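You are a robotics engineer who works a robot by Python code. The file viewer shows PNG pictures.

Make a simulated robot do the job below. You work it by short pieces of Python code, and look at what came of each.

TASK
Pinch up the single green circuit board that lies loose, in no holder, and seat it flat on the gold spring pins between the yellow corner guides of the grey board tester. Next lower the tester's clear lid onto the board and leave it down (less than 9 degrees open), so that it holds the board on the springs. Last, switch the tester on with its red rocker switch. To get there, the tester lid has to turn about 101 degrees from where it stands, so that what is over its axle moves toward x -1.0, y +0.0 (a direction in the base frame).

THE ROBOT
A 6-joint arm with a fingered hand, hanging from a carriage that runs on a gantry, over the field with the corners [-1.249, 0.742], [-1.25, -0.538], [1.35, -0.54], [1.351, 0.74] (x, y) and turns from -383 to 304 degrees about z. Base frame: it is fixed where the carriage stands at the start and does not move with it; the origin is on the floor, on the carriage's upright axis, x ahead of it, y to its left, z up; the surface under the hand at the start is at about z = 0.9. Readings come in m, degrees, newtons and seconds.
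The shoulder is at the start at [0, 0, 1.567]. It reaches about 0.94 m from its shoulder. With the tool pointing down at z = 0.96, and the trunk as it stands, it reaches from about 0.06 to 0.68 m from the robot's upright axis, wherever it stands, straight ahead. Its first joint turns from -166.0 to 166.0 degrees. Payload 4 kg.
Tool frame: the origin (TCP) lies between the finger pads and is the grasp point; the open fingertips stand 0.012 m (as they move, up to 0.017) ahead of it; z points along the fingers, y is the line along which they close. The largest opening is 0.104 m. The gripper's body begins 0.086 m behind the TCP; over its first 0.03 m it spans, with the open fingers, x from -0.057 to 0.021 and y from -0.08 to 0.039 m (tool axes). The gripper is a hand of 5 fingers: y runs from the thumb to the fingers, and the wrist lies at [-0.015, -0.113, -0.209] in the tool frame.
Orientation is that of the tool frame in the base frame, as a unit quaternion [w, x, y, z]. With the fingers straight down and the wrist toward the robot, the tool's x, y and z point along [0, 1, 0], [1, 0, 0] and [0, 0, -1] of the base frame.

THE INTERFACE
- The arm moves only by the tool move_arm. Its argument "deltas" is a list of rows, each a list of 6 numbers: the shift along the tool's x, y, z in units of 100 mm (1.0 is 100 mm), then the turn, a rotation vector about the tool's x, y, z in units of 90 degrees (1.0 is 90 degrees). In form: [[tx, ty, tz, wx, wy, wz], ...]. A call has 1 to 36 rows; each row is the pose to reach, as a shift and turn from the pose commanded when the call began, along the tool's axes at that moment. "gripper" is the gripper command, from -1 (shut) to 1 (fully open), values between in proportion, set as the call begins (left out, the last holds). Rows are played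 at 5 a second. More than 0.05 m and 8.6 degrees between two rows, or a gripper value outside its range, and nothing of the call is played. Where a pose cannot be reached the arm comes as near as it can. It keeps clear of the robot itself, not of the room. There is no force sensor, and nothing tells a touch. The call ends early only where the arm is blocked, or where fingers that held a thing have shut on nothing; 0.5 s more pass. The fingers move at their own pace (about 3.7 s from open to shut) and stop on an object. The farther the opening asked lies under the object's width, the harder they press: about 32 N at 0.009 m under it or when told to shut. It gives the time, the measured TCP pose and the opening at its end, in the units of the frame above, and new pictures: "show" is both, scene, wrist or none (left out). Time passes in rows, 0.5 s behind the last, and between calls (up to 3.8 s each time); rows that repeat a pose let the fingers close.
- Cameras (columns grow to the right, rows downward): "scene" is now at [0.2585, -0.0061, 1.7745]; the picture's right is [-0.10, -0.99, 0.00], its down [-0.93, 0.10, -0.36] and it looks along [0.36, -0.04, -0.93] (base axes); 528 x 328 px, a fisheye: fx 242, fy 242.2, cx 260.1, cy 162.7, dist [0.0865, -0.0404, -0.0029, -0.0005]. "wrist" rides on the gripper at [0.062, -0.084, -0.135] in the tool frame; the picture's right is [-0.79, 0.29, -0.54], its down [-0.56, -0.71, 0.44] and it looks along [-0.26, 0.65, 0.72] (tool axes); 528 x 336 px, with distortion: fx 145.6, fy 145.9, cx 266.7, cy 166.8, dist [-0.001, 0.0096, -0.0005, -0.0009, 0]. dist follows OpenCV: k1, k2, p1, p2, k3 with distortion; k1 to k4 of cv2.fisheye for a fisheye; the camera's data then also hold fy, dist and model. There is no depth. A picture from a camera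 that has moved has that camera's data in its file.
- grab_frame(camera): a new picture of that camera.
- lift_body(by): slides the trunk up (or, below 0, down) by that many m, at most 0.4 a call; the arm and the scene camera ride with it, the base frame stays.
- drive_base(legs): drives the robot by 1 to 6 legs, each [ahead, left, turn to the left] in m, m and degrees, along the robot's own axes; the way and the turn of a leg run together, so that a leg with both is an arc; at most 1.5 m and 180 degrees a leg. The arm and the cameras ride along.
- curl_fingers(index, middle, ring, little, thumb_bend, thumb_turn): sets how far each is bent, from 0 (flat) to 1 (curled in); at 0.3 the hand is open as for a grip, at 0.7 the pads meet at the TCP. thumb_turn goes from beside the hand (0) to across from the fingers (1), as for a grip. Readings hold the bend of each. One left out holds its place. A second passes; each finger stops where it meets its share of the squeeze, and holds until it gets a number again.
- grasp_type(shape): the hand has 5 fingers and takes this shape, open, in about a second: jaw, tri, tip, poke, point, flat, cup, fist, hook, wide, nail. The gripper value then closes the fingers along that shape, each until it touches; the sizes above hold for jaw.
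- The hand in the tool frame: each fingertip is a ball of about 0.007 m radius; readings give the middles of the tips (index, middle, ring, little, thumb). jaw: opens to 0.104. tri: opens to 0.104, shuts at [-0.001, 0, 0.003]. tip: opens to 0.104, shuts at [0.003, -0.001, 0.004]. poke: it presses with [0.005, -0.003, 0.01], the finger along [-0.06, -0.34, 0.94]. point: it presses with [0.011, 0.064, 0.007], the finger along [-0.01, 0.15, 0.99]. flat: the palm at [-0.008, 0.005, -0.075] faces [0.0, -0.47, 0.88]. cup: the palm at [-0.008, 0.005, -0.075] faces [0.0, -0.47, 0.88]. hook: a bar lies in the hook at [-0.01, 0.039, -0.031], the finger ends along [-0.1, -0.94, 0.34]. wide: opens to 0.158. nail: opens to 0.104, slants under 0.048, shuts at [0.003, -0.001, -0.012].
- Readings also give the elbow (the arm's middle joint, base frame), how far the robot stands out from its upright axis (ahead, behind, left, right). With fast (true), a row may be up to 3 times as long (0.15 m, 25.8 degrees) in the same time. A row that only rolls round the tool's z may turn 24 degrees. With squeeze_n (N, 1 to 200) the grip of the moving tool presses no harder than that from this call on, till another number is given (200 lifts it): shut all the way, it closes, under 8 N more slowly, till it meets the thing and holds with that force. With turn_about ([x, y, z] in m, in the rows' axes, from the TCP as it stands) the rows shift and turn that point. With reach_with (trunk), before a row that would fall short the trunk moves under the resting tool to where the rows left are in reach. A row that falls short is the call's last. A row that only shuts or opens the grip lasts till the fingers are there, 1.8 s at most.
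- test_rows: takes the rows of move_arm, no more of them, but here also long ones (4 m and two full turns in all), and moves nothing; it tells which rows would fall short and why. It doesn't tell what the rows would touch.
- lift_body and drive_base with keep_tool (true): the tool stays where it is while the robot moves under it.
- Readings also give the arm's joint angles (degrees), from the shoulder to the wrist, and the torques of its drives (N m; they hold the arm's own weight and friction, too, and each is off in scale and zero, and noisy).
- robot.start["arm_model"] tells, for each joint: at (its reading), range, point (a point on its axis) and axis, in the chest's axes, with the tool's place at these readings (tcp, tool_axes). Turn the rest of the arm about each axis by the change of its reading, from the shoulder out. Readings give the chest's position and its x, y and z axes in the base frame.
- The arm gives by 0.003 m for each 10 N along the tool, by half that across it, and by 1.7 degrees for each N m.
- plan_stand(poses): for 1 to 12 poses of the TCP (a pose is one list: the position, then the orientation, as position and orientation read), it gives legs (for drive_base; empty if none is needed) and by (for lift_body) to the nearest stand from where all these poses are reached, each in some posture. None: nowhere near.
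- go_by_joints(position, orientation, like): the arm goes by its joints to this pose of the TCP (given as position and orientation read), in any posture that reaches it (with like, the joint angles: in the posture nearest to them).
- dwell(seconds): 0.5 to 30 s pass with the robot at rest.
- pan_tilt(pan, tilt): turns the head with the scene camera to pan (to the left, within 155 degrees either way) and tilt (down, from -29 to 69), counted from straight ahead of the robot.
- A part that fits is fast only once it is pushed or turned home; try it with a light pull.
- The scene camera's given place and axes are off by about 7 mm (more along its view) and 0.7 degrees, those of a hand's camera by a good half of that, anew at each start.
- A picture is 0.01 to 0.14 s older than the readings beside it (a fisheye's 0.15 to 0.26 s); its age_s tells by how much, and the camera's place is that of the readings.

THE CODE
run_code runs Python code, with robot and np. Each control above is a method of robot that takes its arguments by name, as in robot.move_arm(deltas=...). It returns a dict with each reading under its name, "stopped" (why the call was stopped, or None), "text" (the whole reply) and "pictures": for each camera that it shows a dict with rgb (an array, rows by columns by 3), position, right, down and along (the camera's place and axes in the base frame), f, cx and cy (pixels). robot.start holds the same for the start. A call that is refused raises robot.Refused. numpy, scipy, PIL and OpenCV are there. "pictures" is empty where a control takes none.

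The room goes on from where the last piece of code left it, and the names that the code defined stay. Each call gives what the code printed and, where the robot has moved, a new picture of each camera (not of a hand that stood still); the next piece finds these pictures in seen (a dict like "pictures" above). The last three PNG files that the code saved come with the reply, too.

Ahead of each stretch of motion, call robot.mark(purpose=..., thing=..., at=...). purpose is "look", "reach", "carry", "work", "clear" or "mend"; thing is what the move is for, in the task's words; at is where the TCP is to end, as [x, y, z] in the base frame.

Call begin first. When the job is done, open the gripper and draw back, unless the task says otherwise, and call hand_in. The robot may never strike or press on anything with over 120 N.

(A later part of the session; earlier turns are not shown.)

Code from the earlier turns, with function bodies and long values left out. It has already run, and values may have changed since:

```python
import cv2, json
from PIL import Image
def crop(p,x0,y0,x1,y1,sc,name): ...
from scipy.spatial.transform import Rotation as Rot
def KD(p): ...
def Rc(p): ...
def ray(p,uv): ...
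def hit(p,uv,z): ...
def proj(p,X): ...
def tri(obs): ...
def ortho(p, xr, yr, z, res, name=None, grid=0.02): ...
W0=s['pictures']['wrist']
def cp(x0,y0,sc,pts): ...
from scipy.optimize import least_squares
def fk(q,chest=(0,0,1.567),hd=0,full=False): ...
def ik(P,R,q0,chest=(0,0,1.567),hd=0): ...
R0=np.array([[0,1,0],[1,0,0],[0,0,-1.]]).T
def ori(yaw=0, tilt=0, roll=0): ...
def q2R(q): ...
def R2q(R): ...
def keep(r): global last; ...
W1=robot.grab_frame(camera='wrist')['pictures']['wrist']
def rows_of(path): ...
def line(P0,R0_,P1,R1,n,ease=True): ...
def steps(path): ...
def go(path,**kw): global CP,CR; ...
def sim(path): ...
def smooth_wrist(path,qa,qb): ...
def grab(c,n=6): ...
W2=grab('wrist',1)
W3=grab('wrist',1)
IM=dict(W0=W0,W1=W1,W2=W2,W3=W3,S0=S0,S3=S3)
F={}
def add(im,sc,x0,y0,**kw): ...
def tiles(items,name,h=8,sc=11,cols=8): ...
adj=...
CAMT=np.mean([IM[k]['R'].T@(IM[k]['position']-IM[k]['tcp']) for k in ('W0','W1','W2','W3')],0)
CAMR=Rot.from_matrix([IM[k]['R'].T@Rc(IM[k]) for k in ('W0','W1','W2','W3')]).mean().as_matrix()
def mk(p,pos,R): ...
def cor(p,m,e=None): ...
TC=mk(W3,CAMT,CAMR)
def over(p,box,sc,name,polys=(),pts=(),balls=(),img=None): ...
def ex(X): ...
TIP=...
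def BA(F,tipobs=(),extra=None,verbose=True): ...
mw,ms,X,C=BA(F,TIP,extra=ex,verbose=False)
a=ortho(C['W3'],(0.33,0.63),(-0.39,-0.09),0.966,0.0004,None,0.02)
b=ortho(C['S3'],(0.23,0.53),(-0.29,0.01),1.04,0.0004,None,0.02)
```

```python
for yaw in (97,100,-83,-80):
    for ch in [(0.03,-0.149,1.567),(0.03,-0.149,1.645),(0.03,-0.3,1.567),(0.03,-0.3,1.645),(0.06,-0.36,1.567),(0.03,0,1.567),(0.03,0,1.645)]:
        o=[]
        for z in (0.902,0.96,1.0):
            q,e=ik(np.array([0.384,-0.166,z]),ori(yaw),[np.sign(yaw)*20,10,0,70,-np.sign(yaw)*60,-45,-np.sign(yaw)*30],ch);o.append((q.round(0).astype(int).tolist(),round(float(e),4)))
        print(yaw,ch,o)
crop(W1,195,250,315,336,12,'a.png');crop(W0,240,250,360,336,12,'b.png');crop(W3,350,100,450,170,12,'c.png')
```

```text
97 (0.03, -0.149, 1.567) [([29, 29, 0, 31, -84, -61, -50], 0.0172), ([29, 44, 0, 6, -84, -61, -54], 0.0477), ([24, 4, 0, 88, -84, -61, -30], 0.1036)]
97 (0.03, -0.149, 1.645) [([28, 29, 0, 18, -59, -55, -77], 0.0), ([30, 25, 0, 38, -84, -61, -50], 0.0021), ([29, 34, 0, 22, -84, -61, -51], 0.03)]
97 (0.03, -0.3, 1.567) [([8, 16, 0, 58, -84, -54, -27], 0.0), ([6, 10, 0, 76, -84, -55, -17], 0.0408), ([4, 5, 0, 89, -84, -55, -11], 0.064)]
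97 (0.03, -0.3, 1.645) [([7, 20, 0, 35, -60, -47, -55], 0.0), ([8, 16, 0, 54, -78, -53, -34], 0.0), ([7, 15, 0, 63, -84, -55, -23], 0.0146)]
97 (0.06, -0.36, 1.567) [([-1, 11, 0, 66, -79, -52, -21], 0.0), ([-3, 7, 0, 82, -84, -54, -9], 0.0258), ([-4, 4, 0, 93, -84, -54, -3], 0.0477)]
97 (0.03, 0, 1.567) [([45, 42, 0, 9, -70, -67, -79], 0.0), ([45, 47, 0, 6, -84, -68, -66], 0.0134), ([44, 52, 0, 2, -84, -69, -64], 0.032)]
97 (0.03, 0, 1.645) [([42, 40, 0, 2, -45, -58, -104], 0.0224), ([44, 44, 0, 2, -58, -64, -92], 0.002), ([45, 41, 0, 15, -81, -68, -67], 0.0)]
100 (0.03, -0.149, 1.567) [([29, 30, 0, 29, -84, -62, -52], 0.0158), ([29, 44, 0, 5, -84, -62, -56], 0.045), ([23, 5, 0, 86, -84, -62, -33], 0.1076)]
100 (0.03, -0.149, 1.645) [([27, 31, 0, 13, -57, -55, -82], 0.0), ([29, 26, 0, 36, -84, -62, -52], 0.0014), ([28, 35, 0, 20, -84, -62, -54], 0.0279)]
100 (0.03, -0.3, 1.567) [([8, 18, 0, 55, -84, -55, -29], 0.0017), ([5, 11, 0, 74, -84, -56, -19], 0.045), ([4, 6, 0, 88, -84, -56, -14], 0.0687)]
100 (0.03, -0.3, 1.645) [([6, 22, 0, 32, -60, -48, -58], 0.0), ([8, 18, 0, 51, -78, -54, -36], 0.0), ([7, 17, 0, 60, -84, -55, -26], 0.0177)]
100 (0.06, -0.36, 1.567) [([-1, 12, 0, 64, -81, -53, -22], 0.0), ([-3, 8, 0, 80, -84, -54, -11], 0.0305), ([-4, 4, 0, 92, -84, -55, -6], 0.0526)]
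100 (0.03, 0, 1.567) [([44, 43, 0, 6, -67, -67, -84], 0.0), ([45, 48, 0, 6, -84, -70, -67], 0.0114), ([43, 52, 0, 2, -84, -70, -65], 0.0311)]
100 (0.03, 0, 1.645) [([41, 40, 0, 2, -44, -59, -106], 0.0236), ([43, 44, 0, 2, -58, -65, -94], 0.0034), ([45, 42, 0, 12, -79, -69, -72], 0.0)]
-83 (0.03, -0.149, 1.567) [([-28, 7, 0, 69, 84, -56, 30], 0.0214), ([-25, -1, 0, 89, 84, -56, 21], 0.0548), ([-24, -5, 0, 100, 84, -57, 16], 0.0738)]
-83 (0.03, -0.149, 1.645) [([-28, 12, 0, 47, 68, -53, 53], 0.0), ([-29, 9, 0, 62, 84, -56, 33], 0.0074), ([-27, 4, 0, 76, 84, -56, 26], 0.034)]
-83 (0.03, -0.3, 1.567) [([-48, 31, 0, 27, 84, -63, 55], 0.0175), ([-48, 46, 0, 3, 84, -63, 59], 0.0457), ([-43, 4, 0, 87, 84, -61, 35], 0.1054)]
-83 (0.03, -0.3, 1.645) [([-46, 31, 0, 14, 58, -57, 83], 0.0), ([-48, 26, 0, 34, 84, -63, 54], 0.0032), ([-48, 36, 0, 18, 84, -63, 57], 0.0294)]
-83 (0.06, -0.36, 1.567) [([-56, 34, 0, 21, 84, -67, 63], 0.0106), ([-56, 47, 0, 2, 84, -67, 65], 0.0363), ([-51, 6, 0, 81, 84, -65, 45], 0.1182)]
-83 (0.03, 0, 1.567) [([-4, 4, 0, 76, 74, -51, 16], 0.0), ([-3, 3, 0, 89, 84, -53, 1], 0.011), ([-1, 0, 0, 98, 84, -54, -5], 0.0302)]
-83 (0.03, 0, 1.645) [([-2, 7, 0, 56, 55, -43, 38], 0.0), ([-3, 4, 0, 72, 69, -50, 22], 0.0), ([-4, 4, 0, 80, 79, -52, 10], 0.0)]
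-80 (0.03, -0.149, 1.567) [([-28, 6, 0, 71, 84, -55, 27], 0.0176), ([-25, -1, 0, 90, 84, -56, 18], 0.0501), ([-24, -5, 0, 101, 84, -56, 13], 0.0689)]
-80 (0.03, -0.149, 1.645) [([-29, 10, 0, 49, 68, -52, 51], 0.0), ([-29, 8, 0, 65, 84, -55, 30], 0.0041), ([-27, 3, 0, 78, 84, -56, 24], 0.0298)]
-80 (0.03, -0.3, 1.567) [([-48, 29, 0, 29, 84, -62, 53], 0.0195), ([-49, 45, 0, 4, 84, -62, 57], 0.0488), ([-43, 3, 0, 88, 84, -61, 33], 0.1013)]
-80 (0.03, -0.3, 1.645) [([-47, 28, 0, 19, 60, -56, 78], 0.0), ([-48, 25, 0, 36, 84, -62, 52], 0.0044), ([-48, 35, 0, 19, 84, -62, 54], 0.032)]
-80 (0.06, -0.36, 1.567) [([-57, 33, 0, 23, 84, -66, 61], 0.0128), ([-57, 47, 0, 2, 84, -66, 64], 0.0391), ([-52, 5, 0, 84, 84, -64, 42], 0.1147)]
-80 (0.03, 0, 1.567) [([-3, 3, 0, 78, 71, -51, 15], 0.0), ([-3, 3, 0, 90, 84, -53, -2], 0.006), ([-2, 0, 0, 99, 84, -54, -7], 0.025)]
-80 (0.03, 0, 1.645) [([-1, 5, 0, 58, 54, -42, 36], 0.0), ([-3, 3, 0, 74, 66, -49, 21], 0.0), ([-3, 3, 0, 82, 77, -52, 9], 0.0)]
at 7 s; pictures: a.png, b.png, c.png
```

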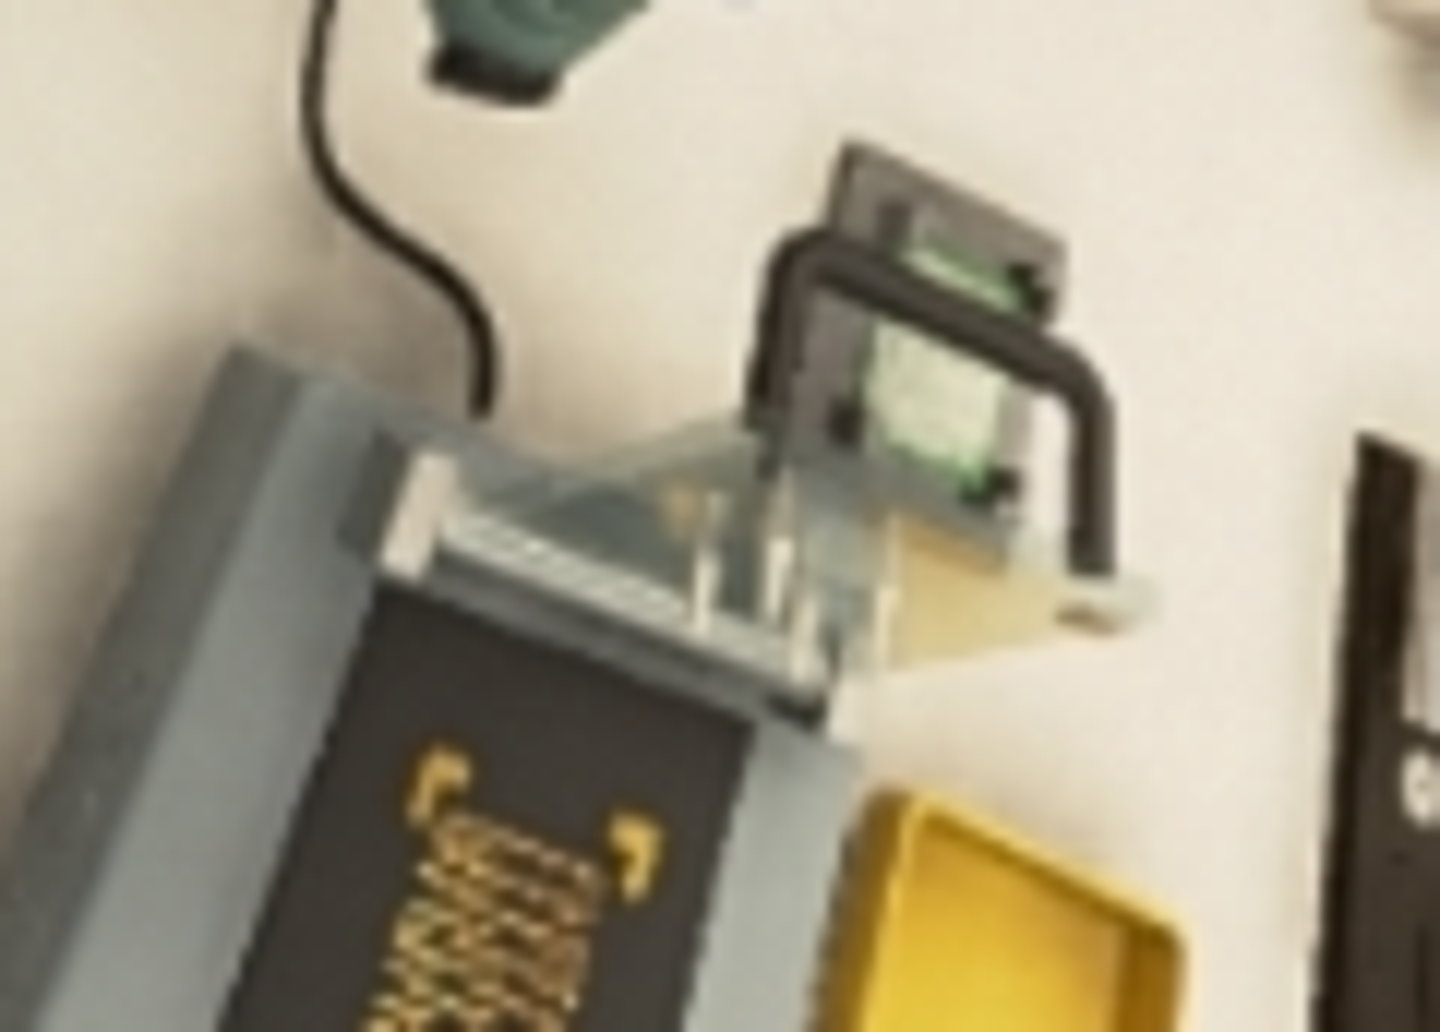

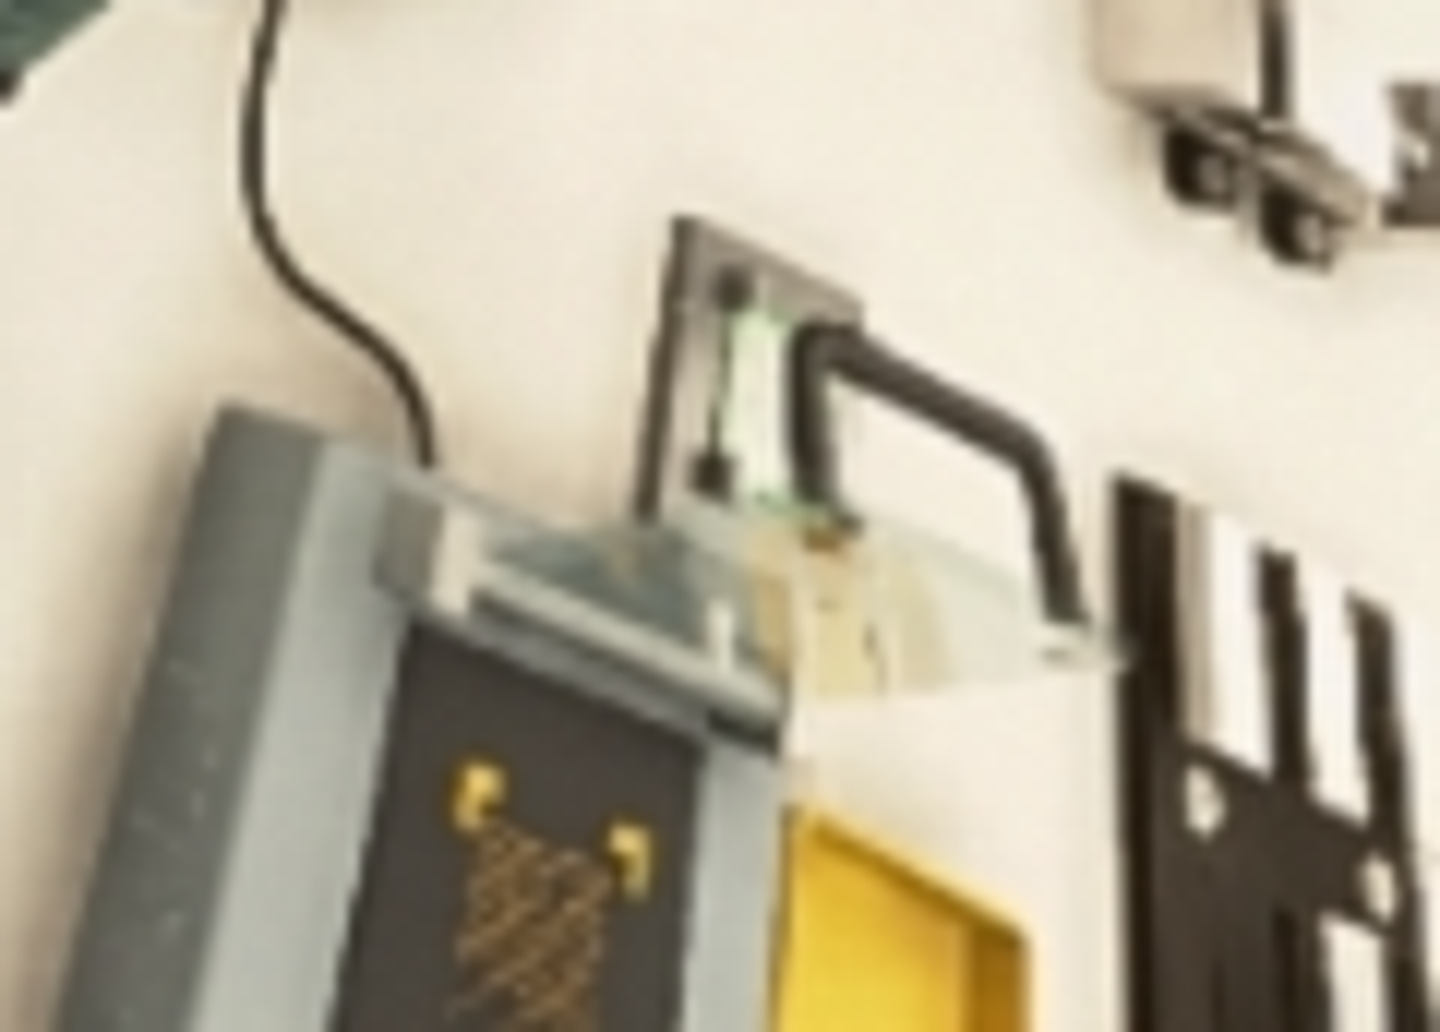

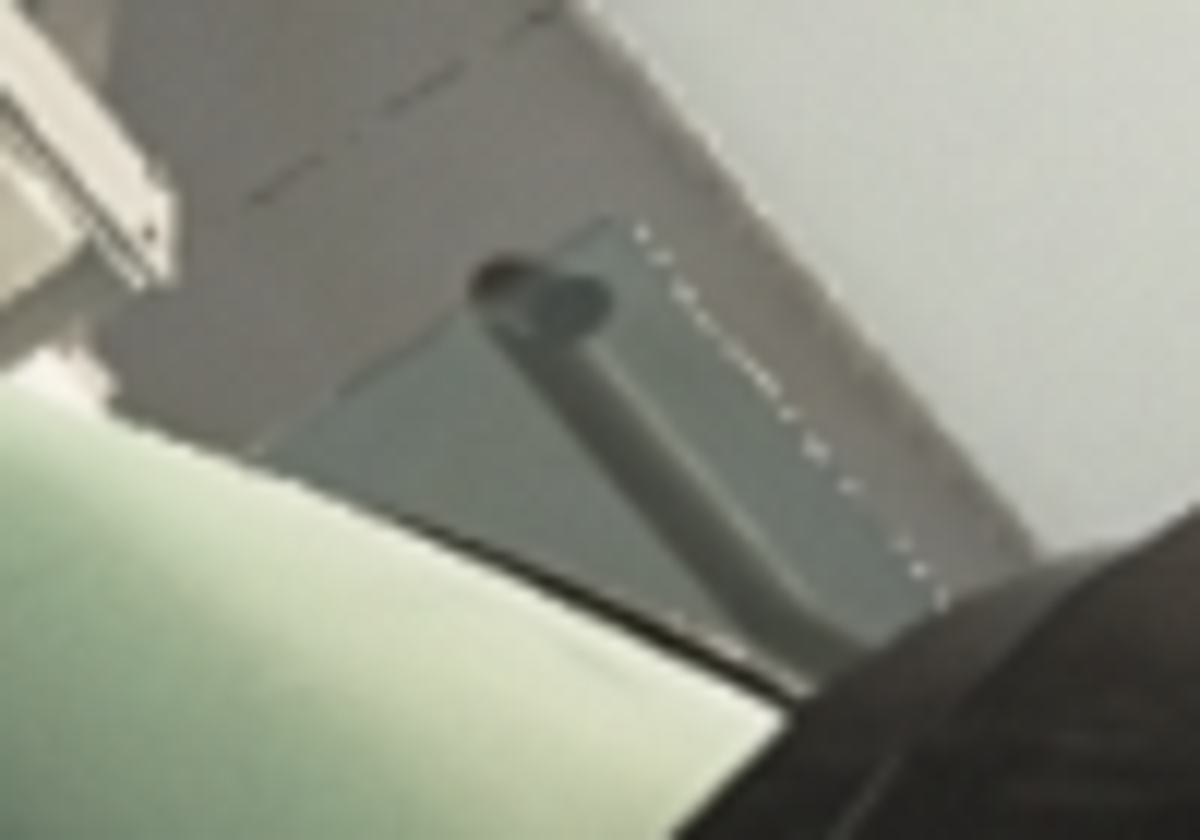

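```python
add('W1',12,195,250,hL=(795,252),hR=(1088,378),pegLL=(700,632),pegUR=(880,660),blkN=(402,572),blkF=(432,457),nFL=(379,592),nFR=(755,716),lidL=(745,412),lidR=(1160,600))
add('W0',12,240,250,hL=(808,332),hR=(1030,440),pegLL=(725,672),blkN=(452,610),blkF=(462,512),nFL=(410,626),nFR=(706,744),lidR=(1132,660))
add('W3',12,350,100,hL=(492,287),lidL=(625,212))
add('S3',6,130,110,hL=(877,143),hR=(1018,128),nFL=(863,336),nFR=(1022,322),nNL=(882,497),nNR=(1048,478),gFL=(906,371),gFR=(987,363),gNL=(917,450),gNR=(1001,440))
add('S0',8,270,100,hL=(388,180),hR=(558,168),nFL=(340,436),nFR=(537,420),nNL=(376,638),nNR=(580,615),gFL=(398,472),gFR=(503,463),gNR=(528,570),gNL=(420,582))
add('W1',12,195,250,gFL=(438,778),gFR=(638,848));add('W0',12,240,250,gFL=(476,790),gFR=(632,853))
add('W2',6,110,170,gNR=(1170,386),nNR=(1205,482))
mw,ms,X,C=BA(F,TIP,extra=ex)
```

```text
cost 48.99115931752475 mw [ 7.0127  3.6109 -3.026 ] [-0.1542  0.1621 -0.1479] sd [0.5377 0.5067 0.7912] [0.1222 0.1717 0.1097] 
ms [ 1.5736  1.0046 -3.473 ] [-0.0245  1.002  -0.0062]
pFL [0.5749 0.0101 0.9745] [1.  0.8 1.1] {'W0': [0.0, 0.1], 'W1': [0.1, -0.2], 'W2': [0.5, -0.2], 'W3': [-0.7, -0.4], 'S3': [0.6, 0.8]}
pFR [ 0.5748 -0.1085  0.9745] [0.9 0.8 1.1] {'W0': [0.1, 0.0], 'W1': [0.1, -0.1], 'W2': [-0.0, -0.1], 'S3': [-0.0, 0.6]}
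kFR [0.5642 0.117  0.9397] [1.2 1.1 1.4] {'W0': [-0.2, 0.3], 'W2': [-0.1, 0.0], 'W3': [0.4, 0.2], 'S3': [-0.8, -0.5]}
lb [0.7448 0.1337 0.9236] [1.4 1.3 1.6] {'W0': [0.4, -0.1], 'W1': [-0.0, -0.0], 'W2': [-0.4, -0.4], 'W3': [0.0, 0.3], 'S3': [0.4, 0.2]}
tc [1.1547 0.5961 0.9017] [3.7 3.7 1.8] {'W0': [-0.0, -0.0], 'W1': [-0.1, 0.1], 'S0': [0.1, -0.2]}
binL [1.1313 0.3341 1.0185] [6.5 4.1 5. ] {'W0': [0.1, -0.1], 'W1': [-0.1, 0.1]}
binR [1.1318 0.1846 1.0265] [7.2 2.9 5.5] {'W0': [-0.0, 0.0], 'W1': [0.0, -0.0]}
sN [0.7572 0.0592 1.0247] [1.4 1.2 1.3] {'W1': [0.1, 0.2], 'W2': [0.3, 0.2], 'W3': [-0.3, -0.3], 'S3': [-0.5, -0.2]}
pNR [ 0.456  -0.1084  0.9746] [0.8 0.7 1.1] {'W2': [0.1, -0.0], 'W3': [-0.3, -0.0], 'S3': [0.3, -0.1]}
pNL [0.4566 0.0106 0.9745] [0.8 0.8 1.1] {'W2': [-0.2, 0.1], 'W3': [0.2, 0.1], 'S3': [-0.1, -0.5]}
kFRb [0.5646 0.1167 0.9017] [1.7 1.6 1.7] {'W2': [-0.1, -0.0], 'W3': [0.1, 0.0]}
gb [ 0.4452 -0.3495  0.9725] [1.  1.3 1.5] {'W2': [0.1, 0.0], 'W3': [-0.0, -0.0], 'S3': [-0.1, -0.2], 'S0': [0.1, 0.1]}
bFL [ 0.3995 -0.1372  0.9028] [0.8 0.8 1.5] {'W2': [0.2, -0.1], 'W3': [-0.1, -0.0], 'S0': [-0.1, 0.4]}
bFR [ 0.4118 -0.1831  0.9028] [0.9 0.9 1.5] {'W2': [-0.0, -0.1], 'W3': [-0.0, 0.1], 'S0': [-0.0, -0.1]}
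bNR [ 0.3652 -0.1955  0.9027] [0.8 1.  1.5] {'W2': [-0.1, 0.0], 'S0': [0.2, -0.2]}
bNL [ 0.3531 -0.1491  0.9027] [0.8 0.8 1.5] {'W2': [-0.2, 0.0], 'W3': [0.1, 0.0], 'S0': [0.1, -0.1]}
hL [ 0.6525 -0.26    1.0783] [1.  1.  1.2] {'W1': [-0.1, -0.5], 'W0': [-0.3, 0.4], 'W3': [0.4, 0.4], 'S3': [-0.1, -0.1], 'S0': [-0.4, -0.1]}
hR [ 0.655  -0.3405  1.0749] [1.2 1.6 2.1] {'W1': [0.1, -0.3], 'W0': [-0.0, 0.3], 'S3': [0.1, 0.3], 'S0': [-0.2, -0.1]}
pegLL [ 0.5935 -0.2884  1.0345] [1.  3.6 4.9] {'W1': [-0.0, 0.1], 'W0': [0.0, -0.2]}
blkN [ 0.5846 -0.2415  0.9922] [1.  2.9 5.1] {'W1': [0.0, -0.1], 'W0': [-0.0, 0.2]}
blkF [ 0.6025 -0.2391  0.9922] [1.  3.  5.2] {'W1': [0.0, -0.0], 'W0': [-0.0, 0.0]}
nFL [ 0.5797 -0.2488  0.9691] [1.  1.4 2.7] {'W1': [0.3, -0.2], 'W0': [0.3, 0.1], 'S3': [-0.4, 0.5], 'S0': [-0.1, 0.3]}
nFR [ 0.5814 -0.3482  0.9677] [1.2 1.7 2.6] {'W1': [-0.2, 0.3], 'W0': [-0.2, -0.2], 'S3': [0.1, -0.1], 'S0': [0.2, -0.3]}
lidL [ 0.6245 -0.2482  1.0974] [1.  0.9 1.1] {'W1': [0.2, 0.1], 'W3': [-0.1, -0.1]}
lidR [ 0.6231 -0.3491  1.0962] [1.3 4.8 4.8] {'W1': [-0.0, 0.5], 'W0': [0.0, -0.7]}
nNL [ 0.4843 -0.2495  0.9633] [ 2.9  2.3 10.1] {'S3': [-0.0, -0.1], 'S0': [0.0, 0.1]}
nNR [ 0.4826 -0.3461  0.9696] [1.2 1.8 2.4] {'S3': [-0.1, 0.0], 'S0': [0.2, 0.0], 'W2': [-0.0, -0.0]}
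gFL [ 0.557  -0.2725  0.9738] [1.  1.4 2.5] {'S3': [-0.1, -0.5], 'S0': [0.3, 0.4], 'W1': [-0.2, -0.1], 'W0': [0.1, 0.0]}
gFR [ 0.557  -0.3223  0.9745] [1.1 1.6 2.5] {'S3': [0.3, -0.6], 'S0': [-0.0, 0.2], 'W1': [-0.4, 0.0], 'W0': [0.1, 0.0]}
gNL [ 0.5074 -0.2729  0.9694] [ 3.2  2.6 10.2] {'S3': [0.1, 0.2], 'S0': [-0.1, -0.2]}
gNR [ 0.5066 -0.323   0.972 ] [1.3 1.8 2.6] {'S3': [0.3, 0.3], 'S0': [-0.3, -0.1], 'W2': [0.1, -0.1]}
tip [-0.1179 -0.2171]
tip [0.1694 0.5289]
tip [0.3077 0.1327]
tip [-0.0982 -0.1147]
tip [-0.1532 -0.2693]
at 7 s; pictures: none, as the robot has not moved
```

```python
T0=np.array([0.387,-0.157]);B0=np.array([0.0305,-0.1489])
for a in (-40,-50,-55,-60):
    c,s_=np.cos(np.radians(a)),np.sin(np.radians(a));b=T0+np.array([[c,-s_],[s_,c]])@(B0-T0)
    print(a,b)
    for P,yaw in (((0.378,-0.167,0.902),-82),((0.378,-0.167,1.01),-82),((0.528,-0.298,1.02),-97),((0.528,-0.298,0.975),-97)):
        ch=(b[0],b[1],1.567)
        q,e=ik(np.array(P),ori(yaw),[-10,0,0,90,40,-45,10],ch,a);print('   ',P,q.round(0),round(e,4),fk(q,ch,a,True)[2][3].round(2))
print('lamp',tri([(C['S0'],cp(0,0,3,(477,315))),(C['S3'],cp(0,0,3,(300,374)))]),tri([(C['S0'],cp(0,0,3,(512,415))),(C['S3'],cp(0,0,3,(355,465)))]))
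print('press',tri([(C['S0'],cp(0,0,3,(560,482))),(C['S3'],cp(0,0,3,(419,523)))]),tri([(C['S0'],cp(0,0,3,(578,575))),(C['S3'],cp(0,0,3,(444,612)))]))
```

```text
-40 [0.1191 0.0784]
    (0.378, -0.167, 0.902) [-24.  -9.   0.  91.  57. -49.  12.] 0.0 [0.1  0.08 1.19]
    (0.378, -0.167, 1.01) [-26.  -7.   0. 111.  84. -56. -21.] 0.0072 [0.11 0.08 1.19]
    (0.528, -0.298, 1.02) [-16.  29.   0.  64.  77. -54.  -4.] 0.0 [ 0.31 -0.01  1.26]
    (0.528, -0.298, 0.975) [-16.  27.   0.  57.  66. -51.   9.] 0.0 [ 0.31 -0.01  1.25]
-50 [0.1641 0.1213]
    (0.378, -0.167, 0.902) [-18. -13.   0.  94.  43. -47.   9.] 0.0 [0.13 0.15 1.19]
    (0.378, -0.167, 1.01) [-23.  -9.   0. 114.  74. -59. -23.] 0.0 [0.14 0.13 1.19]
    (0.528, -0.298, 1.02) [-19.  26.   0.  69.  72. -55.  -8.] 0.0 [0.33 0.02 1.24]
    (0.528, -0.298, 0.975) [-18.  24.   0.  62.  61. -51.   5.] 0.0 [0.32 0.02 1.24]
-55 [0.1892 0.1397]
    (0.378, -0.167, 0.902) [-14. -14.   0.  96.  35. -46.   8.] 0.0 [0.15 0.17 1.19]
    (0.378, -0.167, 1.01) [-20. -12.   0. 115.  64. -61. -20.] 0.0 [0.16 0.16 1.19]
    (0.528, -0.298, 1.02) [-20.  24.   0.  72.  70. -55.  -9.] 0.0 [0.34 0.03 1.24]
    (0.528, -0.298, 0.975) [-19.  22.   0.  65.  59. -52.   3.] 0.0 [0.33 0.04 1.23]
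-60 [0.2158 0.1558]
    (0.378, -0.167, 0.902) [-10. -15.   0.  96.  27. -46.   6.] 0.0 [0.18 0.2  1.19]
    (0.378, -0.167, 1.01) [-16. -14.   0. 116.  52. -62. -16.] 0.0 [0.18 0.19 1.19]
    (0.528, -0.298, 1.02) [-22.  22.   0.  75.  67. -56. -11.] 0.0 [0.35 0.05 1.23]
    (0.528, -0.298, 0.975) [-21.  21.   0.  68.  56. -52.   2.] 0.0 [0.35 0.05 1.23]
lamp (array([0.5871, 0.1797, 1.3425]), [array([-0.1, -0.3]), array([0.1, 0.3])]) (array([0.5574, 0.1848, 1.2335]), [array([0., 0.]), array([-0., -0.])])
press (array([0.5392, 0.1717, 1.1211]), [array([-0.1, -0.3]), array([0.1, 0.2])]) (array([0.4627, 0.1721, 1.0504]), [array([-0.1, -0.3]), array([0.1, 0.3])])
at 7 s; pictures: none, as the robot has not moved
```

```python
robot.mark(purpose='reach',thing='loose green circuit board',at=[0.378,-0.167,0.905])
r=keep(robot.drive_base(legs=[[0.008,0.342,-55]]));print(r['text'])
W4=grab('wrist',1);S4=grab('scene',1)
print(np.degrees(Rot.from_matrix(q2R(r['orientation'])@R0.T).as_rotvec()))
crop(W4,0,0,528,336,3,'a.png');crop(S4,0,0,528,328,3,'b.png')
BC=np.array([X[n] for n in('bFL','bFR','bNR','bNL')])
over(cor(W4,mw),(190,135,310,265),9,'c.png',polys=[BC])
```

```text
{'stopped': None, 't': 9.7, 'position': [0.3844, -0.1627, 0.9755], 'orientation': [-0.001, 0.912, 0.409, 0.0], 'opening': 0.0573, 'joint angles': [23.3, -14.1, 0.0, 109.4, -42.8, -57.2, 6.2], 'joint torques': [2.97, 4.67, -2.42, 6.72, -0.3, 0.66, -0.18]}
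t: 9.7
position: [0.3844, -0.1627, 0.9755]
orientation: [-0.001, 0.912, 0.409, 0.0]
opening: 0.0573
shape: nail
bend: [0.53, 0.93, 0.95, 0.96, 0.38, 1.0]
fingertips: [[0.0091, 0.0346, -0.0059], [-0.0099, -0.0037, -0.0467], [-0.0255, -0.007, -0.0549], [-0.0421, -0.0088, -0.062], [0.001, -0.0375, -0.0069]]
joint angles: [23.3, -14.1, 0.0, 109.4, -42.8, -57.2, 6.2]
joint torques: [2.97, 4.67, -2.42, 6.72, -0.3, 0.66, -0.18]
elbow: [0.1821, 0.1925, 1.1961]
trunk travel left (down, up): [-0.517, 0.081]
robot x, y, heading: [0.1975, 0.1367, -56.1]
stands out: [0.42, 0.119, 0.094, 0.126]
chest position: [0.1912, 0.1372, 1.5674]
chest axes: [[0.5576, -0.8301, 0.0], [0.8301, 0.5576, 0.0], [0.0, 0.0, 1.0]]
head pan, tilt: [-5.9, 68.8]
[  0.0829   0.0829 -41.6909]
at 10 s; pictures: scene, wrist, a.png, b.png, c.png
```

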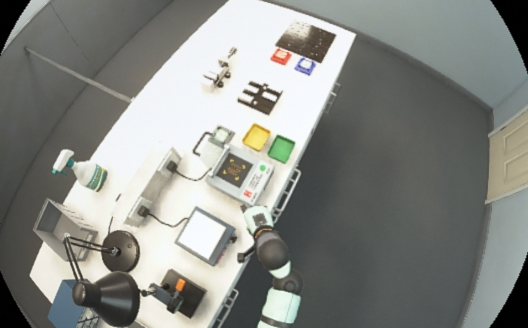

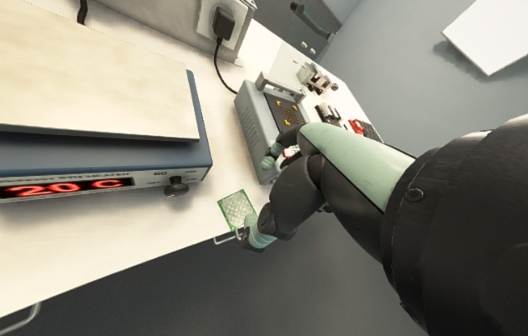

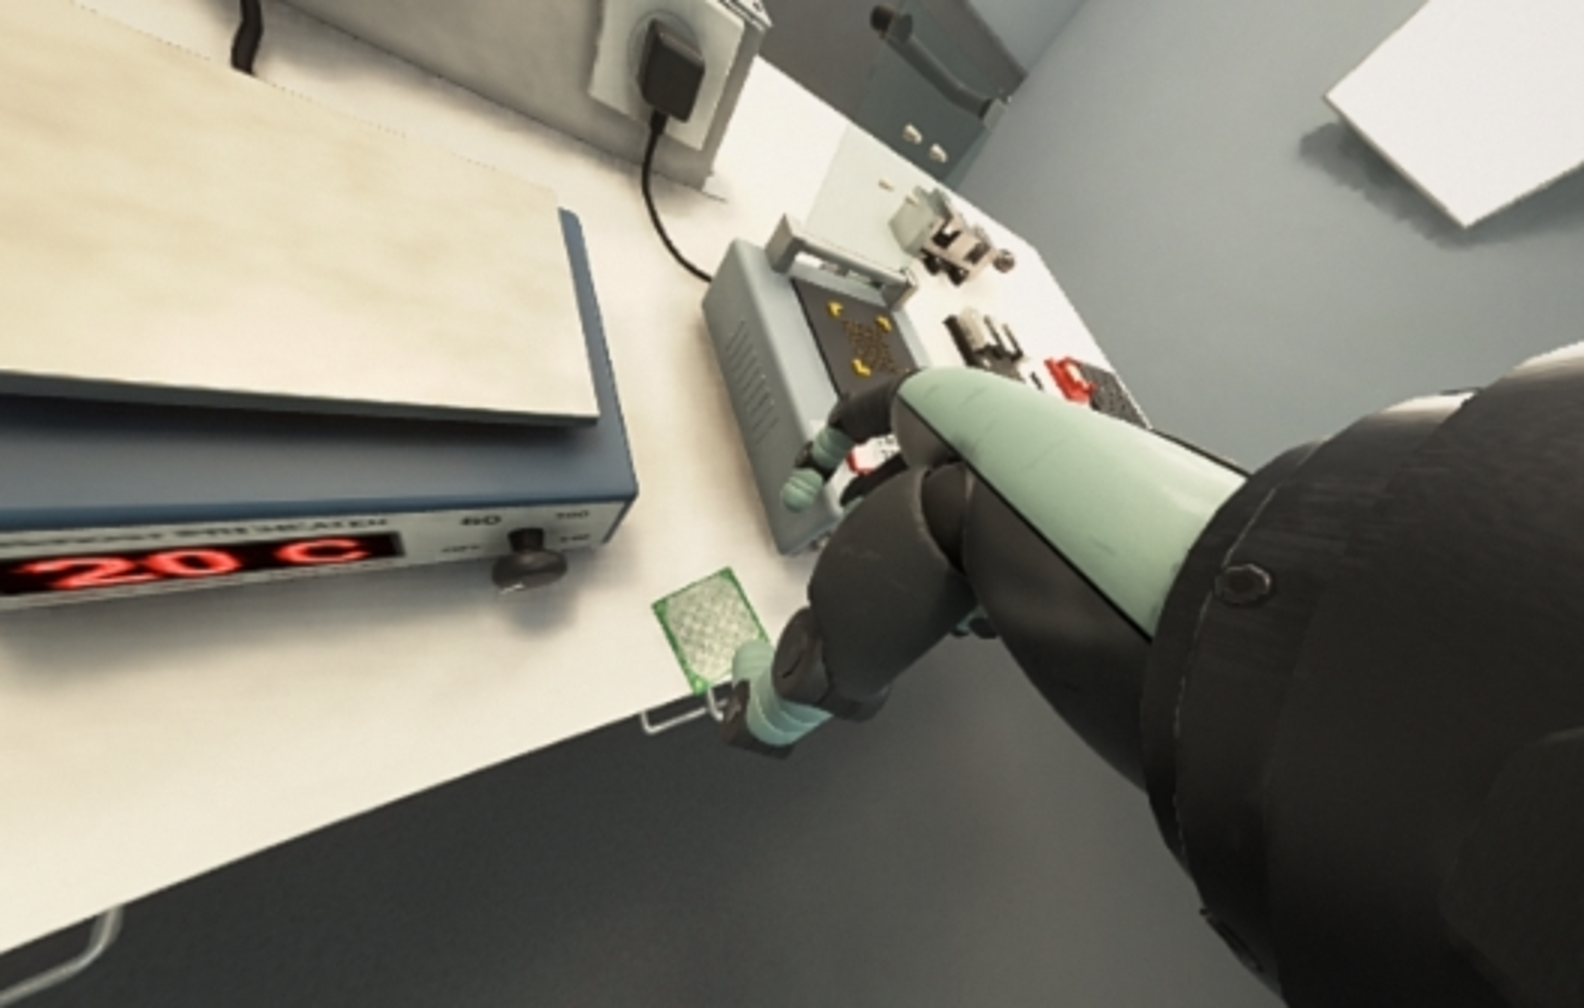

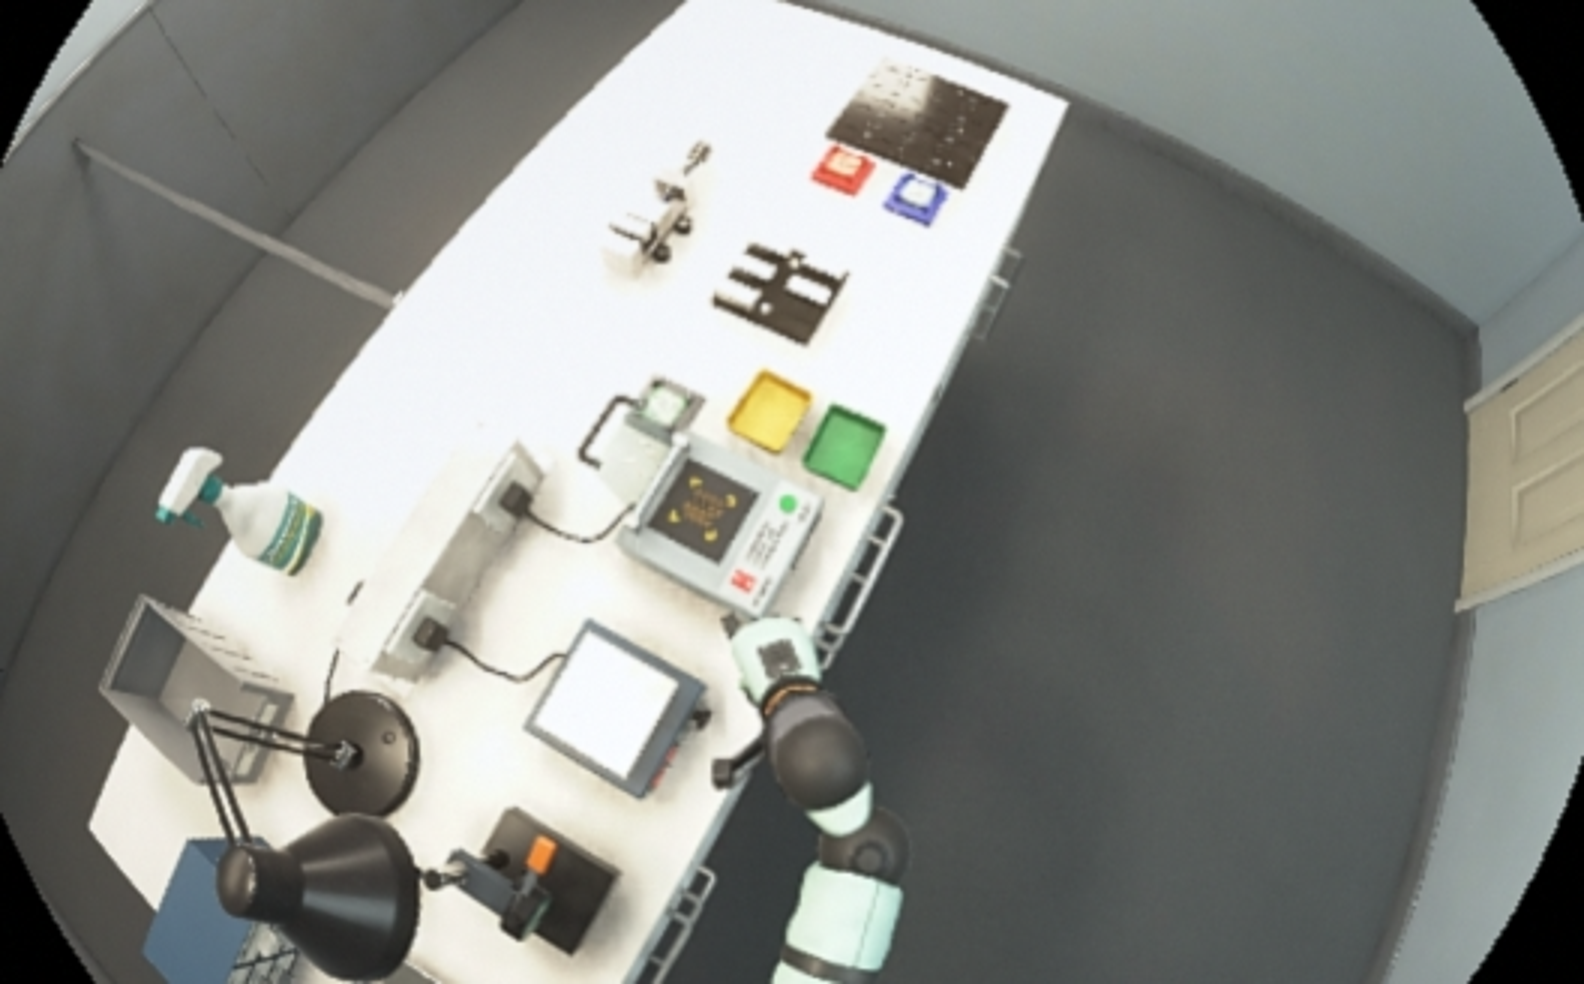

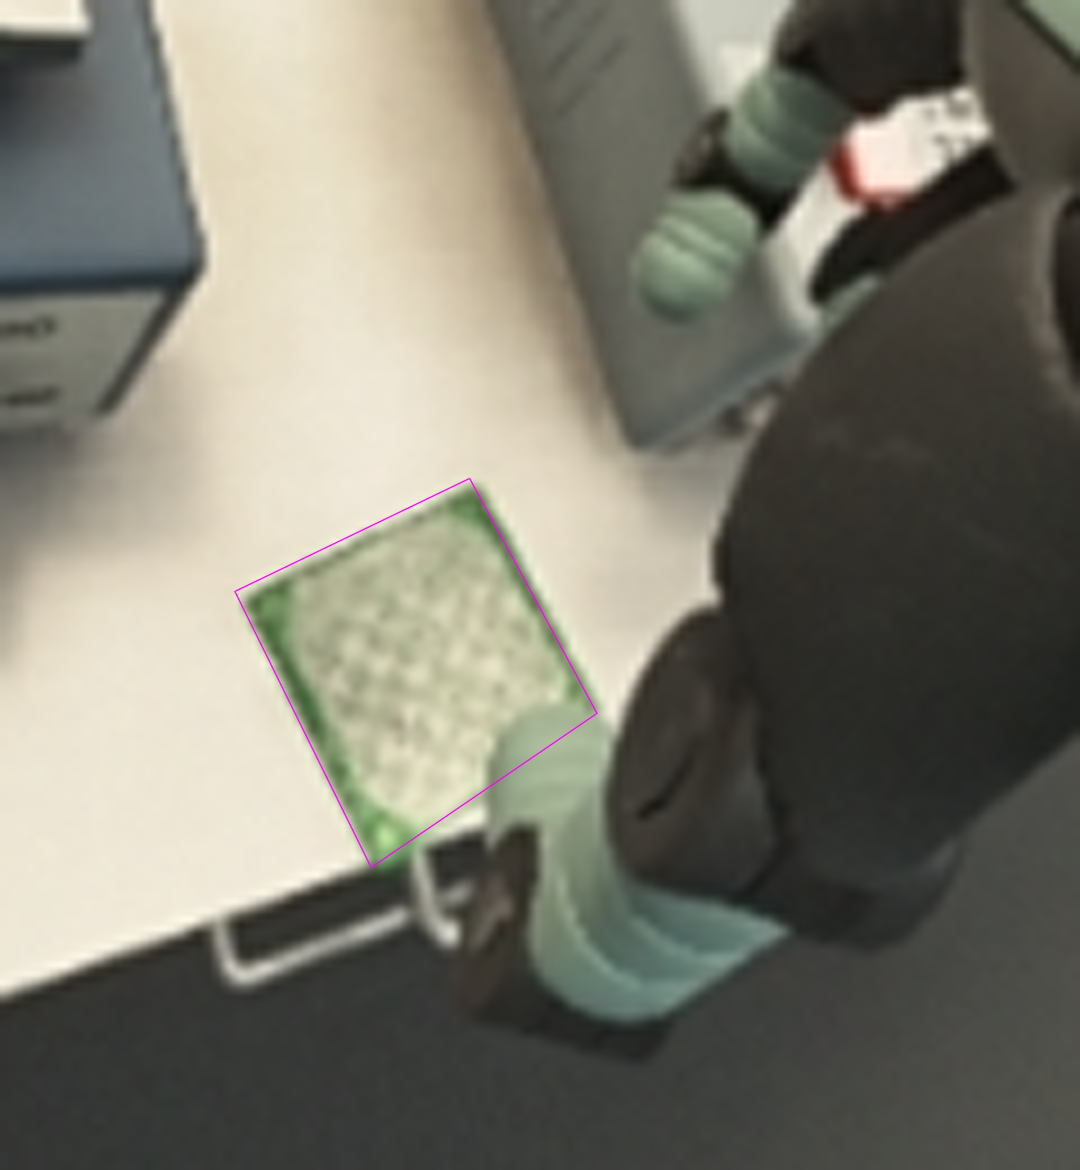

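```python
IM['W4']=W4;IM['S4']=S4
add('W4',9,190,135,bFL=(241,599),bFR=(477,483),bNL=(378,869))
add('W4',3,0,0,pNR=(598,416),pFR=(553,189),nFL=(790,277),gFL=(835,309),gFR=(884,323),gNL=(860,368),hL=(880,16))
add('S4',3,0,0,pFL=(532,722),pFR=(590,631),pNR=(678,682),pNL=(626,779),lb=(389,738),gb=(787,503),nFL=(647,524),nFR=(689,459),nNR=(759,493),nNL=(719,563),gFL=(673,516),gFR=(695,482),gNR=(731,500),gNL=(710,535),hL=(584,455),hR=(616,402),tc=(89,826))
over(cor(TC,mw),(210,135,310,265),9,'b.png',balls=[(W4['tips'][0],.0068),(W4['tips'][4],.0075)],img=W4)
tiles([(n,im,uv) for n in F for im,uv in F[n].items() if im in('W4','S4')],'a.png')
crop(W4,245,0,345,135,9,'c.png')
```

```text
at 10 s; pictures: b.png, a.png, c.png
```

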